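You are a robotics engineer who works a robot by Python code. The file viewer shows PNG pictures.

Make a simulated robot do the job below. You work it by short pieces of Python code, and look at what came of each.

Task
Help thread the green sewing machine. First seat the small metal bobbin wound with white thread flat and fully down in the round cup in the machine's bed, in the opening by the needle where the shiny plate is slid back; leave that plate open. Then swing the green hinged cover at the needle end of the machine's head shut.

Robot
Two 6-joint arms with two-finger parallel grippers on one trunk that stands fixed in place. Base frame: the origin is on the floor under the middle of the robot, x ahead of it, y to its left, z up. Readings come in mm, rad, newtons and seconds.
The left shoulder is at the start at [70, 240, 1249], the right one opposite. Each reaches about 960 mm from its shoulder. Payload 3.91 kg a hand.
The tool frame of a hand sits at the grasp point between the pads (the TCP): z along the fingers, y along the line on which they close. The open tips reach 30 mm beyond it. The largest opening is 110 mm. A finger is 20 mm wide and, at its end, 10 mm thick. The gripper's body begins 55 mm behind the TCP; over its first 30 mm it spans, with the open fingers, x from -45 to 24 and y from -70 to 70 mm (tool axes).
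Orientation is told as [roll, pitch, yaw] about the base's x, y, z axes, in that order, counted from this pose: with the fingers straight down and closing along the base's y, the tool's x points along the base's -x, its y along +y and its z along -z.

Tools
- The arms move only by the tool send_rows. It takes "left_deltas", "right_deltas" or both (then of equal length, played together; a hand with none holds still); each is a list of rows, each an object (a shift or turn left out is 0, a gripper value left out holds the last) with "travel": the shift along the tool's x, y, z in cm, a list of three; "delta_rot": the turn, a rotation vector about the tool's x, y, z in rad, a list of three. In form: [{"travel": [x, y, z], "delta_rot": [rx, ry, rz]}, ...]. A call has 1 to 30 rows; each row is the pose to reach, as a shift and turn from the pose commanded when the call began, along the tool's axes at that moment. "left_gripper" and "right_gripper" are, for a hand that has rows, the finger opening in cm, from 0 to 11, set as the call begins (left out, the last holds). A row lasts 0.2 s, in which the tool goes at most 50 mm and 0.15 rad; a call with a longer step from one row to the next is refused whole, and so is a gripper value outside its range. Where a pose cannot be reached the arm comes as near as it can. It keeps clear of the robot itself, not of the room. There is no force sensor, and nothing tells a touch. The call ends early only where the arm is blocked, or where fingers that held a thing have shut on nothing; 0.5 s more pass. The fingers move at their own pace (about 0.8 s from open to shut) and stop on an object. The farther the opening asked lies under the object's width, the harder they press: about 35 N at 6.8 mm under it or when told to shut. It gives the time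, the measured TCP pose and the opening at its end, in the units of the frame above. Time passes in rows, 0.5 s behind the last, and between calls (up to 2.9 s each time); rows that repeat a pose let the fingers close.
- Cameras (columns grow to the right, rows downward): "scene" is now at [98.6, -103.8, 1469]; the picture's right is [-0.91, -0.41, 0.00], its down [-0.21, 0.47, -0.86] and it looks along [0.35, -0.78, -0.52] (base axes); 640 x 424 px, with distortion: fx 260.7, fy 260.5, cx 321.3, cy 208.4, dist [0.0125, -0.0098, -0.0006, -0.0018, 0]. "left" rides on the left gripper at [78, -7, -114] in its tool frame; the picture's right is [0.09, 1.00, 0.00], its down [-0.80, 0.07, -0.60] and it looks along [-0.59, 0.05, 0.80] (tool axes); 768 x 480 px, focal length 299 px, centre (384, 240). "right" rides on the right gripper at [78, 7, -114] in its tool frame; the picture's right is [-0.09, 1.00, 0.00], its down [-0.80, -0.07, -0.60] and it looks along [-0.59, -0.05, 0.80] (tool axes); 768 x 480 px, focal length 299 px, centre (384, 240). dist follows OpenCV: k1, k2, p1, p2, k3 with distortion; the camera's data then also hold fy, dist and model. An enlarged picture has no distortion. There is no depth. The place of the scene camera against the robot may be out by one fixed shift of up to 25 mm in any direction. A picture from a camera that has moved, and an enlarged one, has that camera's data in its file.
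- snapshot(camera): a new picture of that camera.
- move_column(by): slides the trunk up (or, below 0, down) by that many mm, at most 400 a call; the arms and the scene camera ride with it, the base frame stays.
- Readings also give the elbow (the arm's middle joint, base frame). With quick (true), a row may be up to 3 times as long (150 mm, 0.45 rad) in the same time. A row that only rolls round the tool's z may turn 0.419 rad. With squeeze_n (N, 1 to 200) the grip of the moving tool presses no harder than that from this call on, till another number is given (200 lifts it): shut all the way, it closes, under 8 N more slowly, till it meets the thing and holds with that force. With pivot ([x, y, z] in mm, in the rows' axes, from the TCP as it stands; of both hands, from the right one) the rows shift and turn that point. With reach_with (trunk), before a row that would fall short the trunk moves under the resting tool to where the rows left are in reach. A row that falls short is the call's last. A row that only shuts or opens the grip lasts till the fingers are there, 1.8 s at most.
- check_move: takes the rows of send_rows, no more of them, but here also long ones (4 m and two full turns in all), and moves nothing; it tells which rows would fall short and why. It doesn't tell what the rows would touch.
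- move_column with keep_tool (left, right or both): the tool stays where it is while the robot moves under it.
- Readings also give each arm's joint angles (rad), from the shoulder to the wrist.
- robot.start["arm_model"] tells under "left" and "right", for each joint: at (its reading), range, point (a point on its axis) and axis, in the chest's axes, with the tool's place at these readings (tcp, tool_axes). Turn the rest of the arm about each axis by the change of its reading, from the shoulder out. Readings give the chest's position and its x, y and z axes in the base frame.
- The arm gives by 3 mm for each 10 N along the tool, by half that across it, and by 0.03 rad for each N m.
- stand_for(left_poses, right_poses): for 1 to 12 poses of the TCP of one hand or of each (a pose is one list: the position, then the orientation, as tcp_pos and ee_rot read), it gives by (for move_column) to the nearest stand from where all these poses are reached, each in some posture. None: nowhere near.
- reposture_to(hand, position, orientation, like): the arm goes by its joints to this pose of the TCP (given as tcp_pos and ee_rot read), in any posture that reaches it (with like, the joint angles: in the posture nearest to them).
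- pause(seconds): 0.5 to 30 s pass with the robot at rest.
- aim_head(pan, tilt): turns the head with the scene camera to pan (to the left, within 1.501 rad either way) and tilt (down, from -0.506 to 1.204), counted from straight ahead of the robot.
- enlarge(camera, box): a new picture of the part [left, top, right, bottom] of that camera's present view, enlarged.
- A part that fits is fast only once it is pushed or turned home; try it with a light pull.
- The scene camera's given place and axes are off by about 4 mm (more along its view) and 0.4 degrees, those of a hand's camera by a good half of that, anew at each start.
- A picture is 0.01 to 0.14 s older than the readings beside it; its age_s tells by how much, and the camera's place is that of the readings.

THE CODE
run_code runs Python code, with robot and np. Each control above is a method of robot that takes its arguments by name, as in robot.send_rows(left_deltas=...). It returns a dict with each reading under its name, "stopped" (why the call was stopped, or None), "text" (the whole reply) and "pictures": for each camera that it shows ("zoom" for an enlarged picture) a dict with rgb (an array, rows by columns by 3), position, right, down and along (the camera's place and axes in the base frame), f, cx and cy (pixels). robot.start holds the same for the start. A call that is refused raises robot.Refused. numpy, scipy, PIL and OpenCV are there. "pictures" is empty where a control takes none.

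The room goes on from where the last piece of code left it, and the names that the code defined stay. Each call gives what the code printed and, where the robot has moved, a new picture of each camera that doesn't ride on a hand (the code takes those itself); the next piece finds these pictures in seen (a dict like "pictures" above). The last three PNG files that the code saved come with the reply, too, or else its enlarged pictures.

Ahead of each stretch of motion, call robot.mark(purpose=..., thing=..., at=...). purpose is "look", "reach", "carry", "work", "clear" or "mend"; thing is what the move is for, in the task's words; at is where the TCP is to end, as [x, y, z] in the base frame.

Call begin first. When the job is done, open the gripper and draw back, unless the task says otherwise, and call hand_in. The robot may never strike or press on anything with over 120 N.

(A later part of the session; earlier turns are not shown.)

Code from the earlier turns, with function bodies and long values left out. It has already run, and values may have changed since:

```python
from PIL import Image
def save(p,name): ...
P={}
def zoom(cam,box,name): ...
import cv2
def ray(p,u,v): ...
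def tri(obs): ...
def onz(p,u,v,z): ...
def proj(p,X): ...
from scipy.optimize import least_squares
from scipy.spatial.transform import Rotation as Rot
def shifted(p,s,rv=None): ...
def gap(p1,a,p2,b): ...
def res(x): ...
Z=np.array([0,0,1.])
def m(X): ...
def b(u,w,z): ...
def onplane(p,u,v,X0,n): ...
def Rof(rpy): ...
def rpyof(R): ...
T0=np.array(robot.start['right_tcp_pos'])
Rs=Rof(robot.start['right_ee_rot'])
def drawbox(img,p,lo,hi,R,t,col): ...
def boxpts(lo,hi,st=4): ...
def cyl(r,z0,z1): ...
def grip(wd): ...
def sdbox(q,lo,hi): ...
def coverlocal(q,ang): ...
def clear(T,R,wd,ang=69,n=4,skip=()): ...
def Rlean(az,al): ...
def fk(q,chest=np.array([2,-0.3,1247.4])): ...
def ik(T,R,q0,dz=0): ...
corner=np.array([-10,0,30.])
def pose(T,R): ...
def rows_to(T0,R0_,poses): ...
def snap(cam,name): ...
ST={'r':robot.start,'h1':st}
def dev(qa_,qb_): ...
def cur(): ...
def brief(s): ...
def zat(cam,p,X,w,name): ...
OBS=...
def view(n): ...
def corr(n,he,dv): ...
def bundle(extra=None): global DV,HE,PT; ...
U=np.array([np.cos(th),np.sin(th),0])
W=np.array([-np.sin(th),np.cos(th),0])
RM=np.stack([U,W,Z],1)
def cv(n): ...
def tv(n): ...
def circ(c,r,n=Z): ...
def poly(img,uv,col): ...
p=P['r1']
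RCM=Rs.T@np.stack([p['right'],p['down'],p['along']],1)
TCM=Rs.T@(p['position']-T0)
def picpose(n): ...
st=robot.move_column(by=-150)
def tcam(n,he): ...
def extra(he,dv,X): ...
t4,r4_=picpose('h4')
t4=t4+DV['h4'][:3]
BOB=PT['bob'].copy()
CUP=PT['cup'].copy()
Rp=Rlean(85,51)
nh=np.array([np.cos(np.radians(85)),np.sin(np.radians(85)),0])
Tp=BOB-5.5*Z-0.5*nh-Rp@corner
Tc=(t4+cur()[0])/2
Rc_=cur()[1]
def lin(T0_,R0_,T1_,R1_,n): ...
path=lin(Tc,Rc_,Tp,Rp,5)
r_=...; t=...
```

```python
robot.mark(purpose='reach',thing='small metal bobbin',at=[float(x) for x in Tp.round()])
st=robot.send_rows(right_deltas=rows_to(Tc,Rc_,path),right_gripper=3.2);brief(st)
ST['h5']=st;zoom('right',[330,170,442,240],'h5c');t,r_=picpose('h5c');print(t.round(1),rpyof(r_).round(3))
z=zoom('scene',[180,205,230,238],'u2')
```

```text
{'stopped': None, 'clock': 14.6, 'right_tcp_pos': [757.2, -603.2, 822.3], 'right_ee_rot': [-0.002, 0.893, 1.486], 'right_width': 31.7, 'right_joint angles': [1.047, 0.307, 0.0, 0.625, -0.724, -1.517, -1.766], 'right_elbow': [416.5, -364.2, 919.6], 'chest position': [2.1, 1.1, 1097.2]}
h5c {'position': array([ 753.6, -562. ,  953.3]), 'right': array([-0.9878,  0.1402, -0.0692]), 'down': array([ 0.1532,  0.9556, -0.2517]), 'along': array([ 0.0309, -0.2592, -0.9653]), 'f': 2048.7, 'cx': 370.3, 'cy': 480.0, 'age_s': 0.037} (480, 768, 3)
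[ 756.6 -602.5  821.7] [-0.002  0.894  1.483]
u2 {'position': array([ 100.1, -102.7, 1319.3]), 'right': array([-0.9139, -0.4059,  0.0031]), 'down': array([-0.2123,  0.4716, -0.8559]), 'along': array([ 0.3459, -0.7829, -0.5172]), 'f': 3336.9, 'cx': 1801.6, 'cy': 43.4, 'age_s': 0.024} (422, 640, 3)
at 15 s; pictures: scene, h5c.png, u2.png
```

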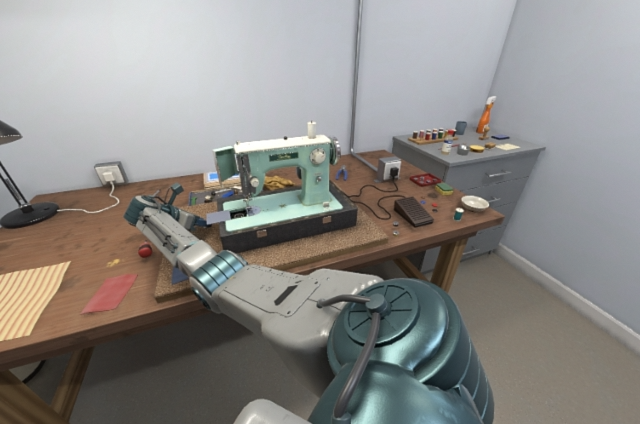

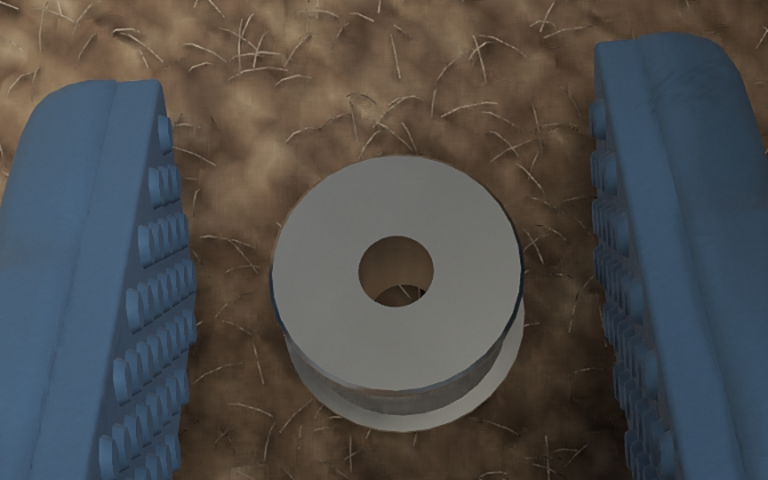

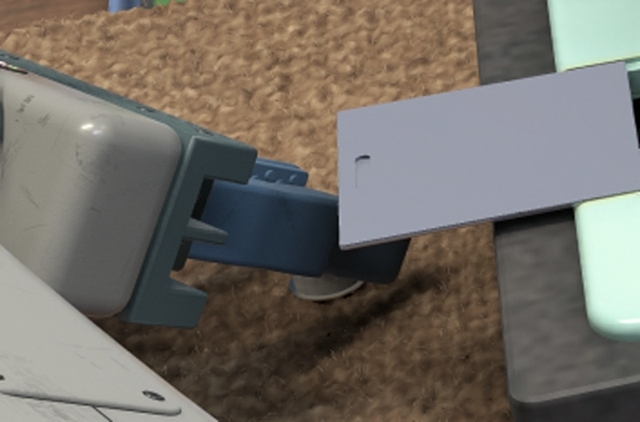

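```python
def intool(n,u,v,depth):
    c=tcam(n,HE);return c['position']+depth*(c['along']+(u-c['cx'])/c['f']*c['right']+(v-c['cy'])/c['f']*c['down'])
def fitell(n,u,v,r0,w=10,a0=0,a1=360):
    g=cv2.GaussianBlur(P[n]['rgb'].astype(np.float32),(0,0),1.0);pts=[]
    for a in np.radians(np.arange(a0,a1,4)):
        rr=np.arange(r0-w,r0+w,0.25);x=(u+rr*np.cos(a)).astype(np.float32)[None];y=(v+rr*np.sin(a)).astype(np.float32)[None]
        pr=cv2.remap(g,x,y,cv2.INTER_LINEAR)[0];d=np.linalg.norm(np.gradient(pr,axis=0),axis=1);i=np.argmax(np.convolve(d,np.ones(5),'same'));pts.append((x[0,i],y[0,i]))
    return cv2.fitEllipse(np.array(pts,np.float32))
for n,u,v,r0 in(('h3a',345,214,30),('h4c',355.5,263,29),('h5c',396,271,37)):
    e=fitell(n,u,v,r0,5);c=cv(n);dep=(BOB-c['position'])@c['along'];print(n,e,dep,max(e[1])*dep/c['f'])
print(proj(cv('h5c'),BOB))
for dep in(161.5,162.5,163.5):
    X=intool('h5c',396,271,dep);d=Rp@(corner-X);print(dep,X.round(1),'corner rel. bobbin top: along lean',round(d@nh,1),'z',round(d[2],1))
```

```text
h3a ((344.591796875, 214.29666137695312), (59.24406051635742, 60.75418472290039), 79.21527099609375) 353.31201834187766 5.987164907721524
h4c ((355.1275634765625, 263.0024719238281), (55.275508880615234, 58.945640563964844), 77.85962677001953) 209.2175113650812 6.019651595945384
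h5c ((395.55950927734375, 270.9531555175781), (70.93604278564453, 75.4226303100586), 78.78375244140625) 161.69904963541646 5.952929976150648
[394.9656487  258.71099939]
161.5 [-5.7  0.1 24.7] corner rel. bobbin top: along lean -1.4 z -6.7
162.5 [-6.2  0.1 25.5] corner rel. bobbin top: along lean -1.1 z -5.7
163.5 [-6.7  0.1 26.4] corner rel. bobbin top: along lean -0.7 z -4.8
at 15 s; pictures: none, as the robot has not moved
```

```python
st=robot.send_rows(right_deltas=[{'travel':[0,0,0]}],right_gripper=0,squeeze_n=15);brief(st)
ST['h6']=st;zoom('right',[330,170,442,240],'h6c');t,r_=picpose('h6c');print(t.round(1),rpyof(r_).round(3))
for dz in range(0,150,15): print(dz,clear(t+dz*Z,r_,20,n=2,skip=('mat',)))
```

```text
{'stopped': None, 'clock': 16.0, 'right_tcp_pos': [756.8, -602.9, 822.3], 'right_ee_rot': [-0.009, 0.89, 1.479], 'right_width': 19.3, 'right_joint angles': [1.044, 0.309, 0.0, 0.634, -0.719, -1.518, -1.766], 'right_elbow': [418.0, -366.5, 918.7], 'chest position': [1.9, 1.2, 1097.3]}
h6c {'position': array([ 752.3, -562.3,  954. ]), 'right': array([-0.9873,  0.1404, -0.0752]), 'down': array([ 0.1548,  0.9564, -0.2479]), 'along': array([ 0.0372, -0.2563, -0.9659]), 'f': 2048.7, 'cx': 370.3, 'cy': 480.0, 'age_s': 0.036} (480, 768, 3)
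[ 756.2 -602.4  822.3] [-0.012  0.89   1.476]
0 [(13.7, 'rail', 'plate'), (27.2, 'fing', 'caseB')]
15 [(20.8, 'rail', 'plate'), (26.9, 'fing', 'plate')]
30 [(25.0, 'fing', 'plate'), (27.2, 'fing', 'caseB')]
45 [(25.1, 'fing', 'plate'), (27.2, 'fing', 'caseB')]
60 [(25.6, 'fing', 'plate'), (28.4, 'fing', 'caseB')]
75 [(30.3, 'fing', 'plate'), (35.3, 'fing', 'caseB')]
90 [(38.4, 'fing', 'plate'), (43.2, 'fing', 'caseB')]
105 [(46.5, 'fing', 'plate'), (52.6, 'fing', 'caseB')]
120 [(57.1, 'fing', 'plate'), (64.2, 'fing', 'caseB')]
135 [(67.1, 'fing', 'cover'), (69.3, 'fing', 'plate')]
at 16 s; pictures: scene, h6c.png
```

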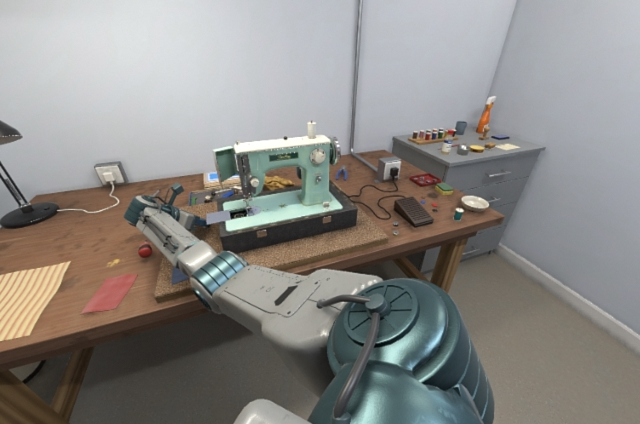

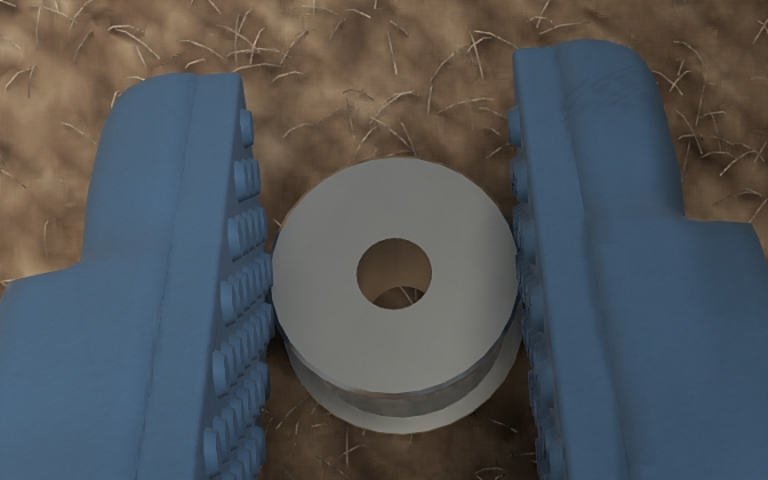

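```python
BT=intool('h6c',394.5,273.5,162.6);Rk=Rlean(56,51);Tk=CUP+5.3*Z-Rk@BT;print(BT,Tk)
robot.mark(purpose='carry',thing='small metal bobbin',at=[float(x) for x in Tk.round()])
st=robot.move_column(by=150);brief(st)
ST['h7']=st;zoom('right',[330,170,442,240],'h7c');t,r_=picpose('h7c');print(t.round(1),rpyof(r_).round(3))
snap('right','h7')
HINGE=np.array([-22,-31,0.])
for az in(50,53,56,59):
    R=Rlean(az,51);T=CUP+5.3*Z-R@BT
    print(az,ik(T-[2,0,-2],R,st['right_joint angles'])[0].round(2),clear(T,R,25,n=7))
    T=T+22*Z+4*U;print('   ',ik(T-[2,0,-2],R,st['right_joint angles'])[0].round(2),clear(T,R,25,n=4))
```

```text
[-6.43298093 -0.03206943 25.50654103] [ 625.87658456 -627.71700378  884.68282025]
{'stopped': None, 'clock': 18.4, 'right_tcp_pos': [757.2, -602.4, 971.2], 'right_ee_rot': [-0.006, 0.889, 1.481], 'right_width': 19.3, 'right_joint angles': [1.044, 0.309, 0.0, 0.634, -0.719, -1.518, -1.766], 'right_elbow': [418.7, -363.6, 1071.8], 'chest position': [5.5, 0.2, 1247.9]}
h7c {'position': array([ 753.4, -564. , 1102.7]), 'right': array([-0.9873,  0.1417, -0.0723]), 'down': array([ 0.1553,  0.9565, -0.2472]), 'along': array([ 0.0341, -0.2553, -0.9663]), 'f': 2048.7, 'cx': 370.3, 'cy': 480.0, 'age_s': 0.033} (480, 768, 3)
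[ 756.9 -604.   970.9] [-0.008  0.889  1.478]
50 [ 0.91  0.39  0.    0.6  -0.61 -1.85 -1.31] [(3.6, 'fing', 'bedB'), (3.6, 'fing', 'bedF'), (4.0, 'fing', 'plate'), (7.1, 'fing', 'caseB'), (7.3, 'fing', 'caseF'), (7.8, 'fing', 'bedR'), (9.5, 'fing', 'needle')]
    [ 0.91  0.4   0.    0.66 -0.62 -1.89 -1.35] [(10.9, 'fing', 'bedB'), (11.1, 'fing', 'bedF'), (11.5, 'rail', 'cover'), (13.5, 'fing', 'needle')]
53 [ 0.87  0.4   0.    0.68 -0.61 -1.85 -1.36] [(3.0, 'fing', 'bedF'), (3.1, 'fing', 'bedB'), (3.9, 'fing', 'plate'), (6.8, 'fing', 'bedR'), (6.9, 'fing', 'caseB'), (7.1, 'fing', 'caseF'), (8.6, 'fing', 'needle')]
    [ 0.87  0.4   0.    0.73 -0.62 -1.89 -1.4 ] [(11.0, 'fing', 'bedB'), (11.2, 'fing', 'bedF'), (12.6, 'fing', 'needle'), (13.2, 'rail', 'cover')]
56 [ 0.83  0.4   0.    0.75 -0.61 -1.84 -1.41] [(2.4, 'fing', 'bedF'), (2.7, 'fing', 'bedB'), (3.9, 'fing', 'plate'), (6.0, 'fing', 'bedR'), (6.7, 'fing', 'caseB'), (6.9, 'fing', 'caseF'), (7.7, 'fing', 'needle')]
    [ 0.84  0.4   0.    0.79 -0.62 -1.88 -1.45] [(11.0, 'fing', 'bedB'), (11.3, 'fing', 'bedF'), (11.6, 'fing', 'needle'), (13.4, 'fing', 'guide')]
59 [ 0.79  0.4   0.    0.81 -0.61 -1.83 -1.46] [(2.0, 'fing', 'bedF'), (2.4, 'fing', 'bedB'), (3.9, 'fing', 'plate'), (5.2, 'fing', 'bedR'), (6.7, 'fing', 'caseB'), (6.7, 'fing', 'needle'), (6.8, 'fing', 'caseF')]
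    [ 0.81  0.4   0.    0.85 -0.62 -1.87 -1.49] [(10.6, 'fing', 'needle'), (11.1, 'fing', 'bedB'), (11.5, 'fing', 'bedF'), (12.9, 'fing', 'guide')]
at 18 s; pictures: scene, h7c.png, h7.png
```

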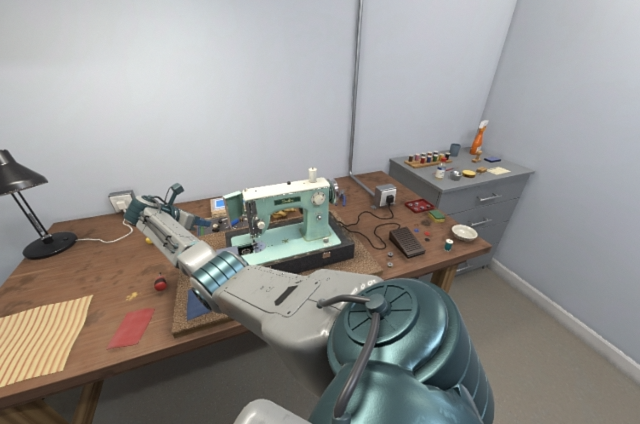

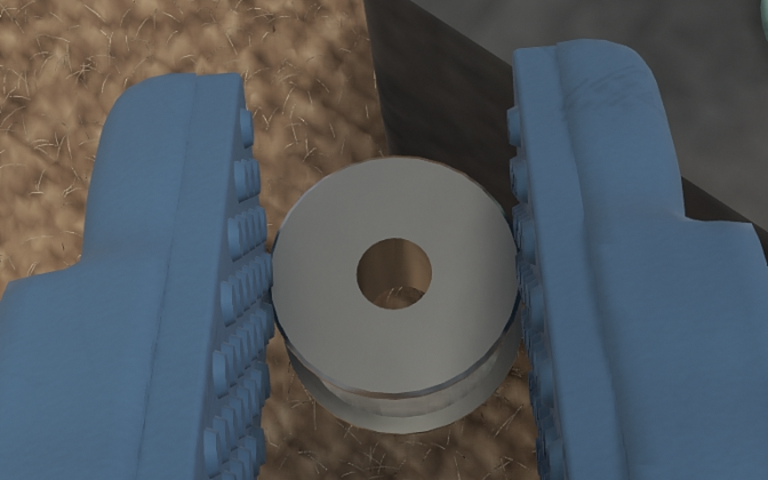

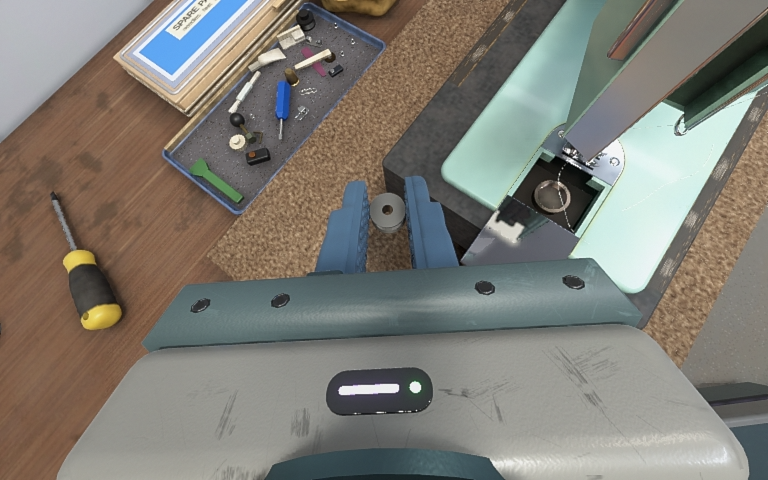

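```python
Tc,Rc_=cur();B0=Tc+Rc_@BT;B1=b(55,3,902);B2=b(1.5,0,888)
path=[];q=np.array(st['right_joint angles']);AZ=52
for s in np.linspace(0,1,13)[1:]:
    s=0.3*s+0.7*(3*s*s-2*s**3)
    X=(1-s)**2*B0+2*s*(1-s)*B1+s*s*B2;R=Rlean(85+(AZ-85)*s**1.2,51);T=X-R@BT;path.append((T,R))
    q,e,pp=ik(T-[2,0,-2],R,q);print(m(X),q.round(2),e,clear(T,R,20,n=3))
print(robot.check_move(right_deltas=rows_to(Tc,Rc_,path+[(CUP+5.3*Z-R@BT,R)]))['text'])
```

```text
[108.9 -76.4 946.5] [ 1.02  0.31  0.    0.65 -0.72 -1.54 -1.76] 0.0 [(61.1, 'fing', 'cover'), (72.5, 'rail', 'cover'), (75.6, 'fing', 'plate')]
[101.5 -66.3 940.7] [ 0.98  0.31  0.    0.71 -0.71 -1.58 -1.76] 0.0 [(49.0, 'fing', 'cover'), (66.6, 'fing', 'plate'), (71.1, 'rail', 'cover')]
[ 92.  -54.2 933.5] [ 0.94  0.32  0.    0.77 -0.7  -1.62 -1.74] 0.0 [(35.5, 'fing', 'cover'), (56.9, 'fing', 'plate'), (67.2, 'fing', 'caseB')]
[ 80.9 -41.6 925.7] [ 0.91  0.32  0.    0.82 -0.7  -1.67 -1.71] 0.0 [(26.3, 'fing', 'cover'), (48.6, 'fing', 'plate'), (56.1, 'fing', 'bedB')]
[ 68.8 -29.6 917.9] [ 0.88  0.33  0.    0.85 -0.69 -1.72 -1.68] 0.0 [(26.9, 'fing', 'cover'), (40.8, 'fing', 'plate'), (46.4, 'fing', 'bedB')]
[ 56.2 -19.2 910.5] [ 0.85  0.34  0.    0.86 -0.68 -1.77 -1.63] 0.0 [(28.5, 'fing', 'cover'), (33.4, 'fing', 'plate'), (38.2, 'fing', 'bedB')]
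[ 43.8 -11.1 904. ] [ 0.84  0.35  0.    0.86 -0.67 -1.81 -1.59] 0.0 [(26.9, 'fing', 'plate'), (27.2, 'fing', 'cover'), (28.8, 'fing', 'bedB')]
[ 32.   -5.4 898.6] [ 0.84  0.36  0.    0.84 -0.66 -1.84 -1.54] 0.0 [(21.5, 'fing', 'plate'), (23.1, 'fing', 'bedB'), (24.5, 'fing', 'cover')]
[ 21.4  -1.9 894.3] [ 0.85  0.38  0.    0.81 -0.65 -1.87 -1.49] 0.0 [(17.3, 'fing', 'plate'), (19.5, 'fing', 'bedB'), (21.1, 'fing', 'bedF')]
[ 1.240e+01 -3.000e-01  8.912e+02] [ 0.86  0.39  0.    0.78 -0.64 -1.88 -1.45] 0.0 [(16.1, 'fing', 'guide'), (17.0, 'fing', 'bedB'), (17.5, 'fing', 'bedF')]
[5.700e+00 1.000e-01 8.891e+02] [ 0.87  0.4   0.    0.74 -0.63 -1.89 -1.41] 0.0 [(12.3, 'fing', 'guide'), (14.5, 'fing', 'needle'), (14.6, 'fing', 'cover')]
[  1.5   0.  888. ] [ 0.88  0.4   0.    0.72 -0.62 -1.9  -1.39] 0.0 [(10.6, 'rail', 'cover'), (10.7, 'fing', 'guide'), (10.9, 'fing', 'needle')]
every row is in reach
at 18 s; pictures: scene
```

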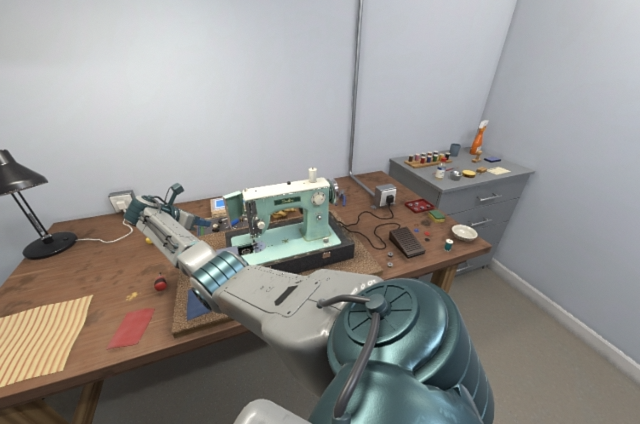

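```python
B2=b(3,0,887);path=[]
for s in np.linspace(0,1,13)[1:]:
    s=0.3*s+0.7*(3*s*s-2*s**3)
    X=(1-s)**2*B0+2*s*(1-s)*B1+s*s*B2;R=Rlean(85+(AZ-85)*s**1.2,51);path.append((X-R@BT,R))
Rk=Rlean(AZ,51);Tk=CUP+5.3*Z-Rk@BT
robot.mark(purpose='carry',thing='small metal bobbin',at=[float(x) for x in Tk.round()])
st=robot.send_rows(right_deltas=rows_to(Tc,Rc_,path));brief(st);print(path[-1][0],rpyof(path[-1][1]))
ST['h8']=st;zoom('right',[330,180,442,250],'h8c');t,r_=picpose('h8c');print(t.round(1),rpyof(r_).round(3))
zoom('right',[256,110,512,270],'h8b')
z=zoom('scene',[212,222,282,268],'u3')
```

```text
{'stopped': None, 'clock': 21.4, 'right_tcp_pos': [628.8, -627.2, 909.3], 'right_ee_rot': [-0.003, 0.894, 0.899], 'right_width': 19.3, 'right_joint angles': [0.881, 0.401, 0.0, 0.726, -0.625, -1.902, -1.388], 'right_elbow': [372.7, -397.5, 1025.0], 'chest position': [5.2, 0.7, 1248.1]}
[ 629.09629515 -625.8178554   908.05115152] [0.         0.89011792 0.90757121]
h8c {'position': array([ 647.8, -591. , 1041.5]), 'right': array([-0.7491,  0.6585, -0.0721]), 'down': array([ 0.6524,  0.7142, -0.2535]), 'along': array([-0.1155, -0.2369, -0.9646]), 'f': 2048.7, 'cx': 370.3, 'cy': 411.4, 'age_s': 0.029} (480, 768, 3)
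[ 628.2 -627.   910. ] [-0.007  0.896  0.9  ]
h8b {'position': array([ 647.8, -591. , 1041.5]), 'right': array([-0.7491,  0.6585, -0.0721]), 'down': array([ 0.6524,  0.7142, -0.2535]), 'along': array([-0.1155, -0.2369, -0.9646]), 'f': 896.3, 'cx': 384.0, 'cy': 390.0, 'age_s': 0.029} (480, 768, 3)
u3 {'position': array([ 100.2, -102.9, 1468.8]), 'right': array([-0.9139, -0.4059,  0.0028]), 'down': array([-0.2121,  0.4717, -0.8559]), 'along': array([ 0.346 , -0.7828, -0.5172]), 'f': 2393.2, 'cx': 999.6, 'cy': -125.1, 'age_s': 0.049} (422, 640, 3)
at 21 s; pictures: scene, h8c.png, h8b.png, u3.png
```

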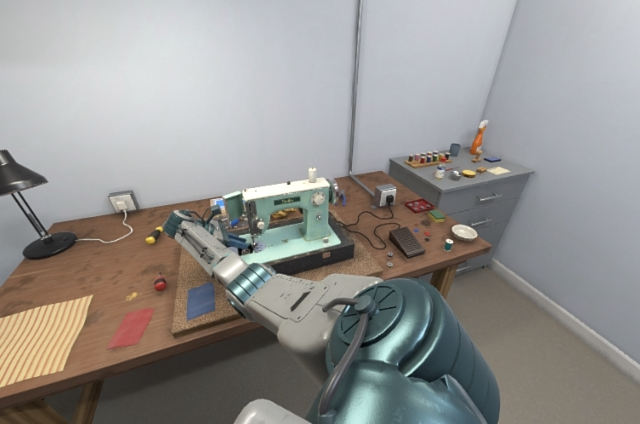

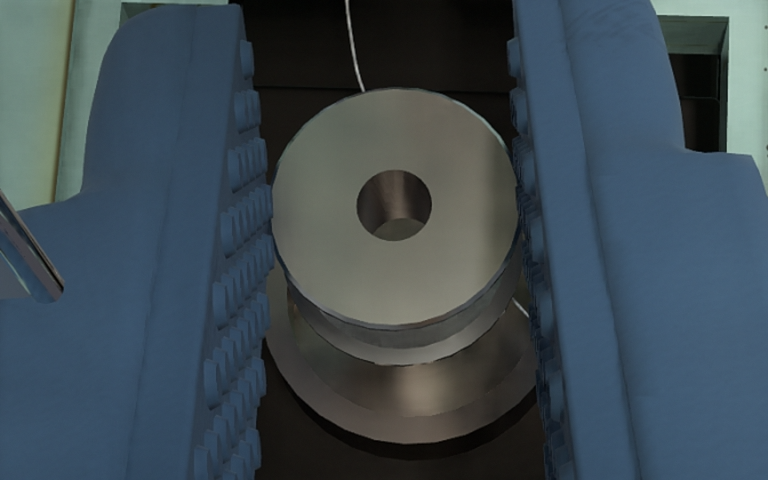

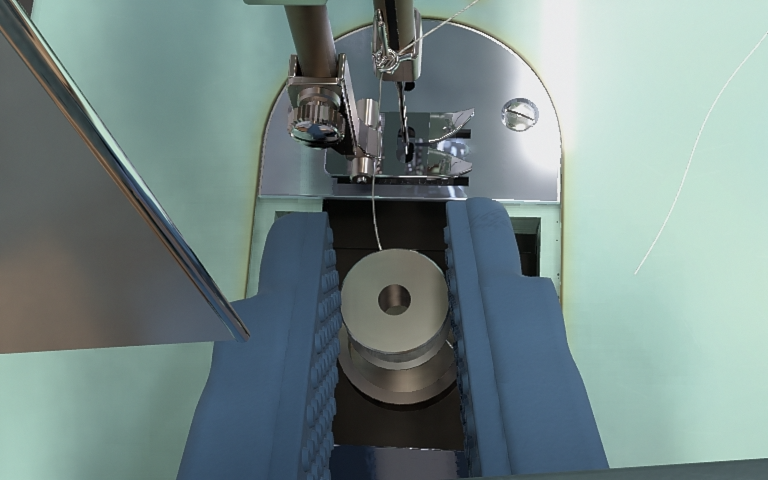

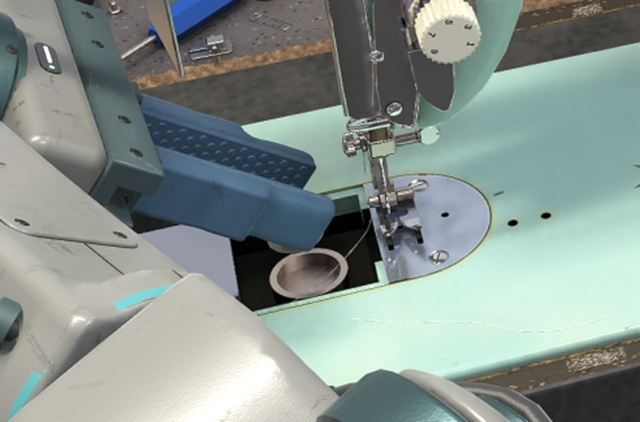

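```python
def camT(n):
    t,r_=picpose(n);c=tcam(n,HE);q=dict(c);q['position']=t+r_@c['position']
    for k in('right','down','along'): q[k]=r_@c[k]
    return q
def edgepts(n,c,X,r,angs,w=1.2):
    g=cv2.GaussianBlur(P[n]['rgb'].astype(np.float32).mean(2),(0,0),1.2);out=[]
    for a in np.radians(angs):
        rr=np.arange(r-w,r+w,0.03);Q=X+rr[:,None]*(np.cos(a)*U+np.sin(a)*W);uv=proj(c,Q).astype(np.float32)
        pr=cv2.remap(g,uv[None,:,0],uv[None,:,1],cv2.INTER_LINEAR)[0];out.append(Q[np.argmin(np.convolve(np.gradient(pr),np.ones(5),'same'))])
    return np.array(out)
c=camT('h8c');t,r_=picpose('h8c')
man=np.array([onz(c,u,v,CUP[2]) for u,v in((268,348),(300,397),(350,433),(410,443),(470,433),(510,410),(535,383))])
f=least_squares(lambda x:np.linalg.norm(man[:,:2]-x[:2],axis=1)-x[2],[*CUP[:2],14.5]).x;print(f)
E=edgepts('h8c',c,np.r_[f[:2],CUP[2]],f[2],np.arange(-68,56,3))
f=least_squares(lambda x:np.linalg.norm(E[:,:2]-x[:2],axis=1)-x[2],f,loss='soft_l1',f_scale=0.1).x;print(f)
f2=least_squares(lambda x:np.linalg.norm(E[:,:2]-x[:2],axis=1)-14.4,f[:2],loss='soft_l1',f_scale=0.1).x;print(f2)
Bn=t+r_@BT;print('bob top',Bn,'cup-bob',(np.r_[f2,CUP[2]]-Bn)@RM)
print('screw',proj(camT('h8b'),PT['screw']),'tip',proj(camT('h8b'),PT['covertip']))
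for n_,uv in {'ledge back':(275,211),'ledge front':(541,217),'needle plate edge':(400,200),'plate edge':(400,448)}.items(): print(n_,(onz(camT('h8b'),*uv,869 if 'ledge' in n_ else 870.3)-np.r_[f2,0])@RM)
img=P['h8c']['rgb'].copy()
for r0 in(14.4,11.8): poly(img,proj(c,circ(np.r_[f2,CUP[2]],r0)),(255,0,0))
for dz in(0,11.2): poly(img,proj(c,circ(Bn-dz*Z,10)),(0,255,0))
Image.fromarray(img).save('a.png')
z=zoom('scene',[232,238,262,258],'u4')
```

```text
[ 617.16317083 -641.473944     14.42155551]
[ 617.03715358 -641.51109608   14.47948942]
[ 617.10990601 -641.45196057]
bob top [ 618.5148208  -639.54502156  889.00485123] cup-bob [ -2.34366087  -0.3427181  -30.67318251]
screw [520.52827935 117.33505454] tip [243.7995588 337.6277431]
ledge back [-24.18953485 -27.98235947 869.        ]
ledge front [-24.13290888  28.081673   869.        ]
needle plate edge [-26.69206837  -1.33842864 870.3       ]
plate edge [ 26.07421077   1.55128612 870.3       ]
u4 {'position': array([ 100.2, -102.9, 1468.8]), 'right': array([-0.9139, -0.4059,  0.0028]), 'down': array([-0.2121,  0.4717, -0.8559]), 'along': array([ 0.346 , -0.7828, -0.5172]), 'f': 3923.4, 'cx': 1435.4, 'cy': -384.7, 'age_s': 0.049} (422, 640, 3)
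at 21 s; pictures: a.png, u4.png
```

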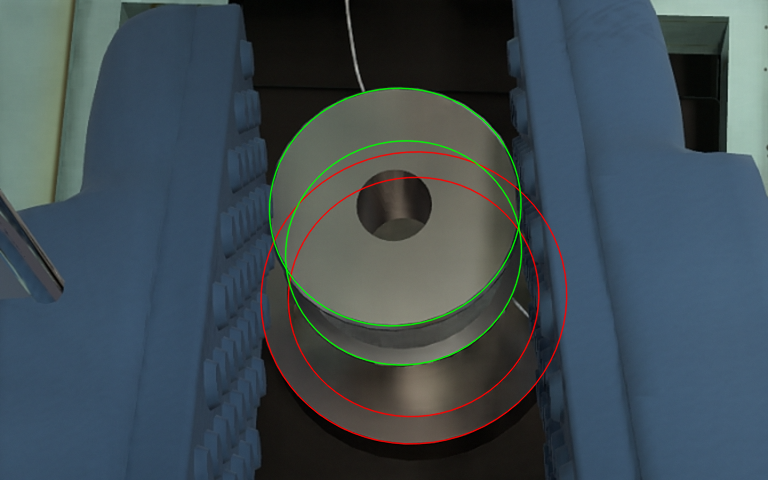

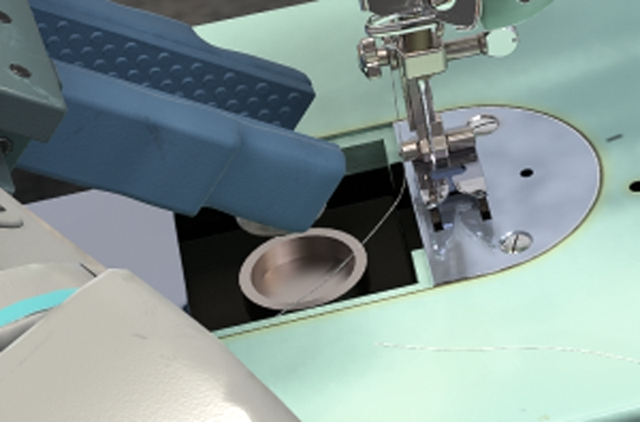

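```python
def shift(d,n,**kw):
    global st
    T,R=cur();st=robot.send_rows(right_deltas=rows_to(T,R,lin(T,R,T+d,R,n)),**kw);brief(st)
shift(-2.3*U-0.3*W-17*Z,4)
ST['h9']=st;zoom('right',[330,180,442,250],'h9c');t,r_=picpose('h9c');print(t.round(1),rpyof(r_).round(3))
c=camT('h9c');Bn=t+r_@BT;print(Bn)
z=zoom('scene',[232,238,262,258],'u5')
```

```text
{'stopped': None, 'clock': 22.5, 'right_tcp_pos': [627.8, -629.5, 892.5], 'right_ee_rot': [-0.005, 0.895, 0.901], 'right_width': 19.3, 'right_joint angles': [0.88, 0.398, 0.0, 0.684, -0.618, -1.868, -1.358], 'right_elbow': [375.3, -399.5, 1026.2], 'chest position': [5.2, 0.6, 1248.1]}
h9c {'position': array([ 647. , -592.6, 1025.2]), 'right': array([-0.7479,  0.6602, -0.0699]), 'down': array([ 0.6535,  0.7134, -0.253 ]), 'along': array([-0.1172, -0.2348, -0.965 ]), 'f': 2048.7, 'cx': 370.3, 'cy': 411.4, 'age_s': 0.044} (480, 768, 3)
[ 627.2 -628.3  893.6] [-0.003  0.895  0.9  ]
[ 617.42322348 -640.79260797  872.64935902]
u5 {'position': array([ 100.3, -103. , 1468.8]), 'right': array([-0.9139, -0.4059,  0.0028]), 'down': array([-0.2121,  0.4717, -0.8558]), 'along': array([ 0.346 , -0.7828, -0.5172]), 'f': 3923.4, 'cx': 1435.4, 'cy': -384.7, 'age_s': 0.031} (422, 640, 3)
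at 23 s; pictures: scene, h9c.png, u5.png
```

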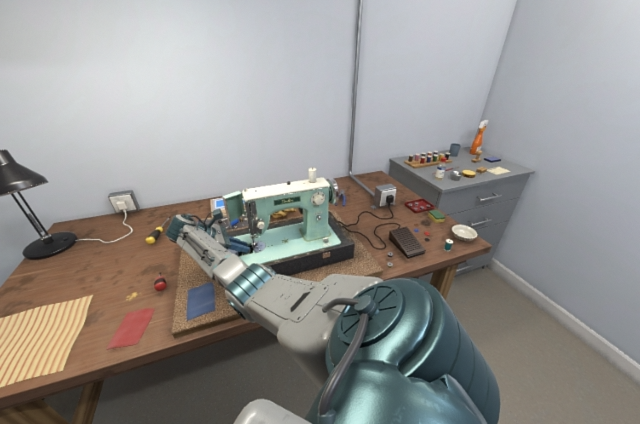

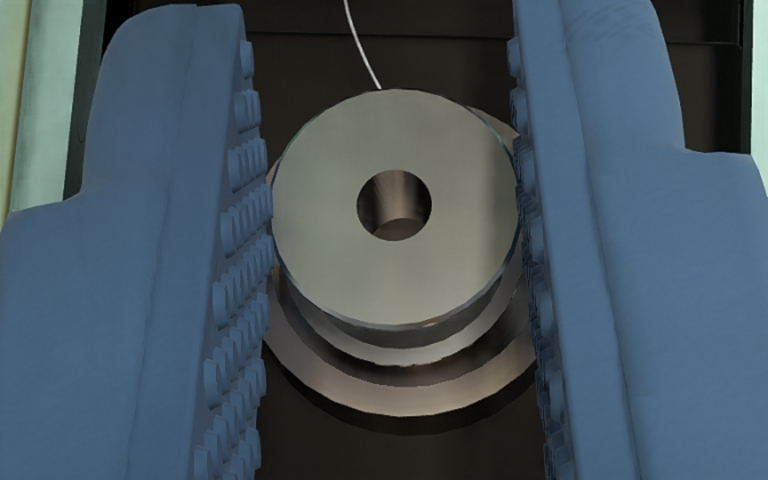

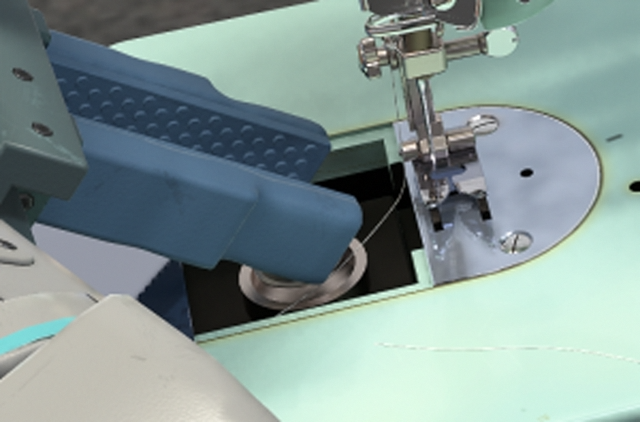

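```python
E=edgepts('h9c',c,np.r_[f2,CUP[2]]-0.7*U,14.45,np.arange(-58,50,3),w=1.4)
uv=np.vstack([proj(c,E),[[468,104],[495,117],[517,134],[267,172],[278,156]]])
def rs(x): return [np.linalg.norm(onz(c,u,v,x[2])[:2]-x[:2])-14.45 for u,v in uv]
s=least_squares(rs,CUP,loss='soft_l1',f_scale=0.1);print(s.x,np.abs(s.fun).max(),(s.x-Bn)@RM)
img=P['h9c']['rgb'].copy()
for r0 in(14.45,11.8): poly(img,proj(c,circ(s.x,r0)),(255,0,0))
poly(img,proj(c,circ(np.r_[Bn[:2],s.x[2]],10)),(0,255,0))
Image.fromarray(img).save('a.png')
```

```text
[ 616.82076029 -640.9792609   859.44326612] 0.8055513266920968 [ -0.55644222   0.29693984 -13.2060929 ]
at 23 s; pictures: a.png
```

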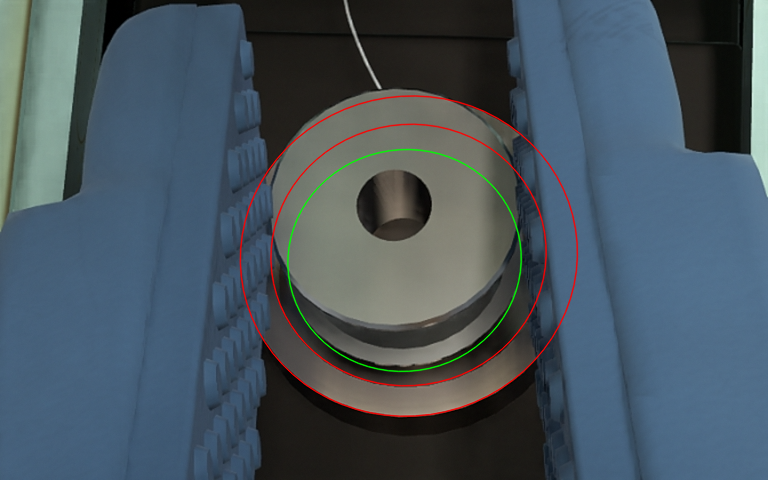

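```python
shift(-0.55*U+0.3*W-7.3*Z,3)
ST['h10']=st;zoom('right',[330,180,442,250],'h10c');t,r_=picpose('h10c');print(t.round(1),rpyof(r_).round(3),t+r_@BT)
z=zoom('scene',[232,238,262,258],'u6')
```

```text
{'stopped': None, 'clock': 23.5, 'right_tcp_pos': [626.4, -629.4, 884.8], 'right_ee_rot': [-0.004, 0.896, 0.898], 'right_width': 19.3, 'right_joint angles': [0.874, 0.396, 0.0, 0.67, -0.614, -1.855, -1.346], 'right_elbow': [374.5, -397.1, 1023.4], 'chest position': [5.2, 0.6, 1248.1]}
h10c {'position': array([ 645.4, -592.4, 1016. ]), 'right': array([-0.7476,  0.6602, -0.072 ]), 'down': array([ 0.654 ,  0.7129, -0.2533]), 'along': array([-0.1159, -0.2365, -0.9647]), 'f': 2048.7, 'cx': 370.3, 'cy': 411.4, 'age_s': 0.043} (480, 768, 3)
[ 625.8 -628.3  884.5] [-0.007  0.896  0.897] [ 616.02316822 -640.84923809  863.49201884]
u6 {'position': array([ 100.2, -103. , 1468.8]), 'right': array([-0.9139, -0.4059,  0.0028]), 'down': array([-0.2121,  0.4717, -0.8559]), 'along': array([ 0.3461, -0.7828, -0.5172]), 'f': 3923.4, 'cx': 1435.4, 'cy': -384.7, 'age_s': 0.03} (422, 640, 3)
at 24 s; pictures: scene, h10c.png, u6.png
```

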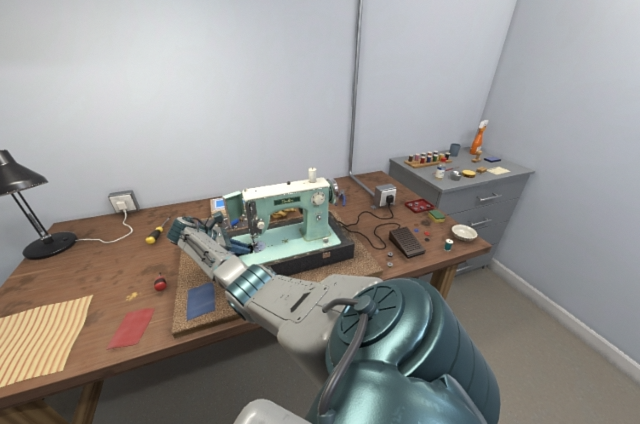

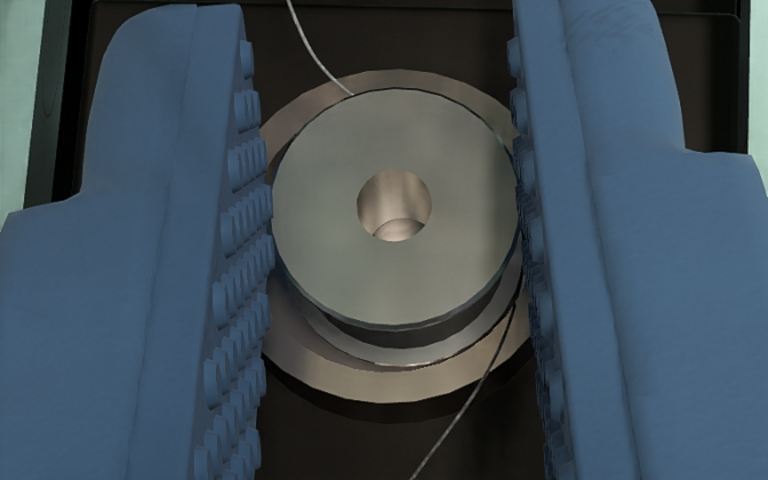

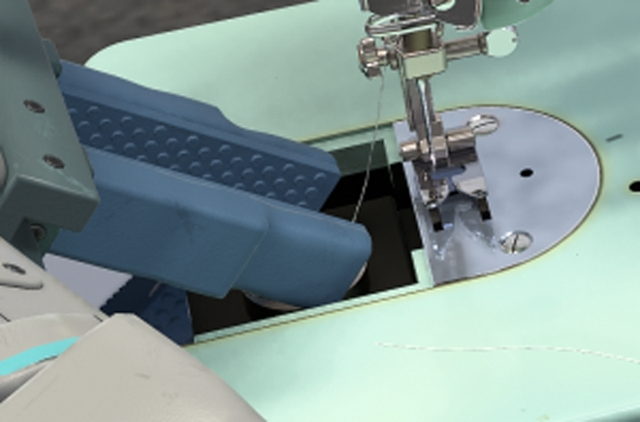

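```python
zoom('right',[356,184,420,244],'h10a')
zoom('right',[256,110,512,270],'h10b')
c=camT('h10c');Bn=t+r_@BT
uv=[(398,69),(350,76),(300,95),(262,126),(450,79),(490,100),(512,120),(262,355),(310,385),(350,399),(395,403),(440,396),(480,379),(530,338)]
s=least_squares(rs,CUP);print(s.x,np.abs(s.fun).max(),(s.x-Bn)@RM)
```

```text
h10a {'position': array([ 645.4, -592.4, 1016. ]), 'right': array([-0.7476,  0.6602, -0.072 ]), 'down': array([ 0.654 ,  0.7129, -0.2533]), 'along': array([-0.1159, -0.2365, -0.9647]), 'f': 2390.2, 'cx': 352.0, 'cy': 448.0, 'age_s': 0.043} (480, 768, 3)
h10b {'position': array([ 645.4, -592.4, 1016. ]), 'right': array([-0.7476,  0.6602, -0.072 ]), 'down': array([ 0.654 ,  0.7129, -0.2533]), 'along': array([-0.1159, -0.2365, -0.9647]), 'f': 896.3, 'cx': 384.0, 'cy': 390.0, 'age_s': 0.043} (480, 768, 3)
[ 616.85125453 -641.23778099  857.46024149] 0.29815769659265534 [ 0.30629544 -0.86190233 -6.03177735]
at 24 s; pictures: h10a.png, h10b.png
```

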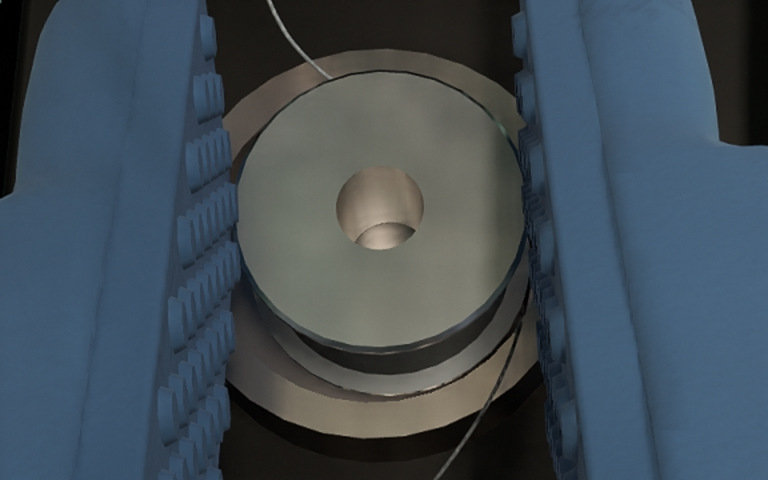

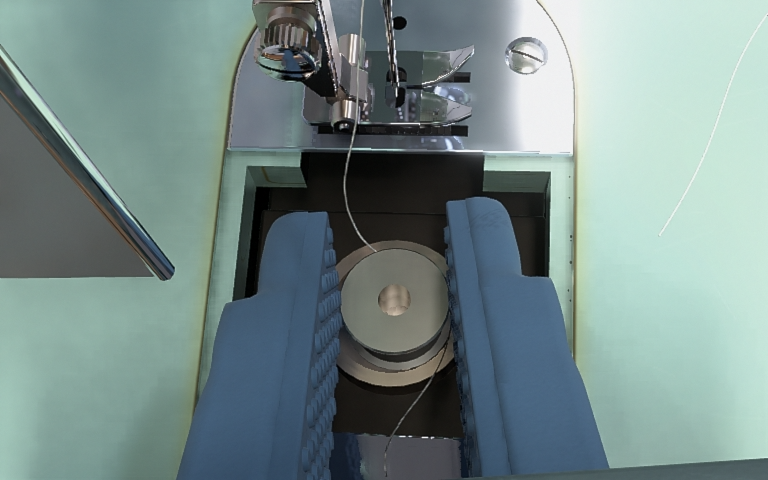

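```python
T,R=cur()
robot.mark(purpose='clear',thing='small metal bobbin',at=[float(x) for x in (T+45*U+35*Z).round()])
st=robot.send_rows(right_deltas=[{'travel':[0,0,0]}],right_gripper=2.6);brief(st)
ST['h11']=st;zoom('right',[330,180,442,250],'h11c');t,r_=picpose('h11c');print(t.round(1),rpyof(r_).round(3),t+r_@BT)
zoom('right',[256,110,512,270],'h11b');
```

```text
{'stopped': None, 'clock': 24.3, 'right_tcp_pos': [626.4, -629.0, 885.0], 'right_ee_rot': [-0.001, 0.895, 0.901], 'right_width': 26.4, 'right_joint angles': [0.874, 0.396, 0.0, 0.672, -0.614, -1.857, -1.347], 'right_elbow': [374.5, -397.1, 1023.4], 'chest position': [5.2, 0.7, 1248.1]}
h11c {'position': array([ 645.6, -592. , 1016.2]), 'right': array([-0.7478,  0.6601, -0.0711]), 'down': array([ 0.6536,  0.7131, -0.2538]), 'along': array([-0.1168, -0.2363, -0.9647]), 'f': 2048.7, 'cx': 370.3, 'cy': 411.4, 'age_s': 0.042} (480, 768, 3)
[ 625.9 -627.9  884.7] [-0.005  0.896  0.899] [ 616.08127634 -640.4187771   863.70974387]
h11b {'position': array([ 645.6, -592. , 1016.2]), 'right': array([-0.7478,  0.6601, -0.0711]), 'down': array([ 0.6536,  0.7131, -0.2538]), 'along': array([-0.1168, -0.2363, -0.9647]), 'f': 896.3, 'cx': 384.0, 'cy': 390.0, 'age_s': 0.042} (480, 768, 3)
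at 25 s; pictures: scene, h11c.png, h11b.png
```

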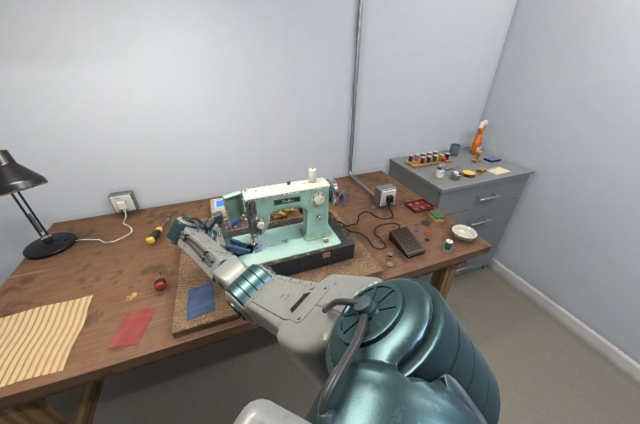

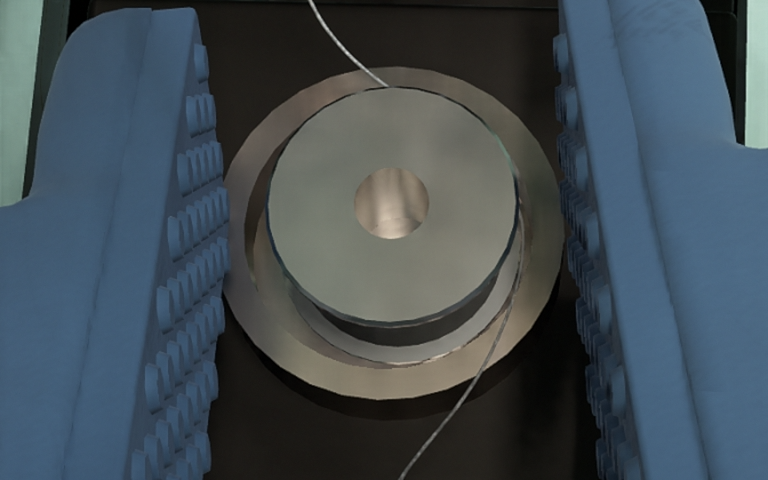

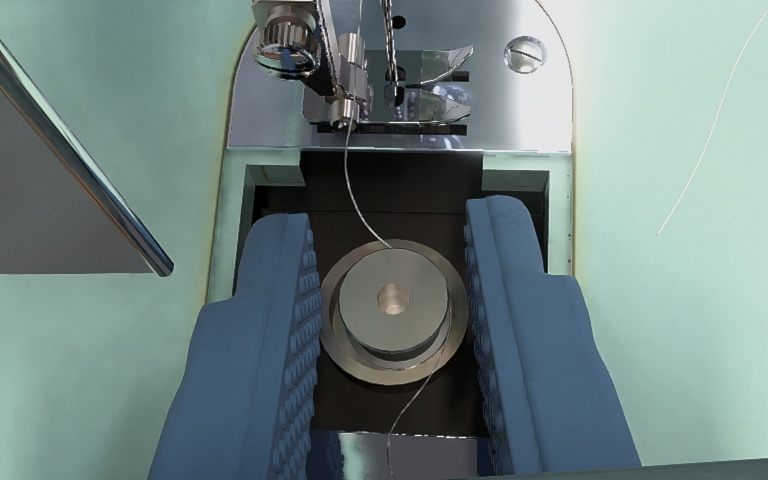

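```python
T,R=cur();path=[]
A=T+16*Z+6*U;Bq=T+30*Z+30*U-6*W
for s in np.linspace(0,1,6)[1:]:
    s=0.4*s+0.6*(3*s*s-2*s**3);t=(1-s)**2*T+2*s*(1-s)*A+s*s*Bq;r_=Rot.from_rotvec([0,0,np.radians(4)*s*s]).as_matrix()@R;path.append((t,r_))
    print(m(t),ik(t-[2,0,-2],r_,st['right_joint angles'])[0].round(2),clear(t,r_,26,n=2))
ck=robot.check_move(right_deltas=rows_to(T,R,path))['text'];print(ck)
if 'every row' in ck:
    robot.mark(purpose='clear',thing='small metal bobbin',at=[float(x) for x in Bq.round()])
    st=robot.send_rows(right_deltas=rows_to(T,R,path));brief(st)
    ST['h12']=st;snap('right','h12');zat('right','h12',CUP+3*Z,96,'h12c');zoom('scene',[232,238,262,258],'u7')
```

```text
[ 16.6   1.4 889.5] [ 0.89  0.39  0.    0.66 -0.62 -1.86 -1.35] [(3.0, 'fing', 'bedB'), (3.6, 'fing', 'bedF')]
[2.140e+01 7.000e-01 8.966e+02] [ 0.89  0.39  0.    0.66 -0.63 -1.86 -1.36] [(2.8, 'fing', 'bedB'), (5.5, 'fing', 'bedF')]
[ 2.920e+01 -8.000e-01  9.043e+02] [ 0.9   0.38  0.    0.67 -0.64 -1.86 -1.38] [(7.8, 'fing', 'bedB'), (10.7, 'fing', 'bedF')]
[ 38.   -2.9 911. ] [ 0.92  0.37  0.    0.67 -0.66 -1.86 -1.4 ] [(13.0, 'fing', 'plate'), (14.4, 'fing', 'bedB')]
[ 44.5  -4.4 915. ] [ 0.93  0.36  0.    0.67 -0.67 -1.85 -1.41] [(16.9, 'fing', 'plate'), (18.4, 'fing', 'bedB')]
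every row is in reach
{'stopped': None, 'clock': 26.1, 'right_tcp_pos': [651.6, -611.5, 913.9], 'right_ee_rot': [-0.002, 0.891, 0.969], 'right_width': 26.4, 'right_joint angles': [0.918, 0.363, 0.0, 0.691, -0.661, -1.862, -1.417], 'right_elbow': [385.2, -384.8, 1029.1], 'chest position': [5.4, 0.9, 1248.1]}
u7 {'position': array([ 100.5, -102.6, 1468.8]), 'right': array([-0.9139, -0.4058,  0.0031]), 'down': array([-0.2122,  0.4715, -0.8559]), 'along': array([ 0.3459, -0.7829, -0.5171]), 'f': 3923.4, 'cx': 1435.4, 'cy': -384.7, 'age_s': 0.027} (422, 640, 3)
at 26 s; pictures: scene, h12.png, h12c.png, u7.png
```

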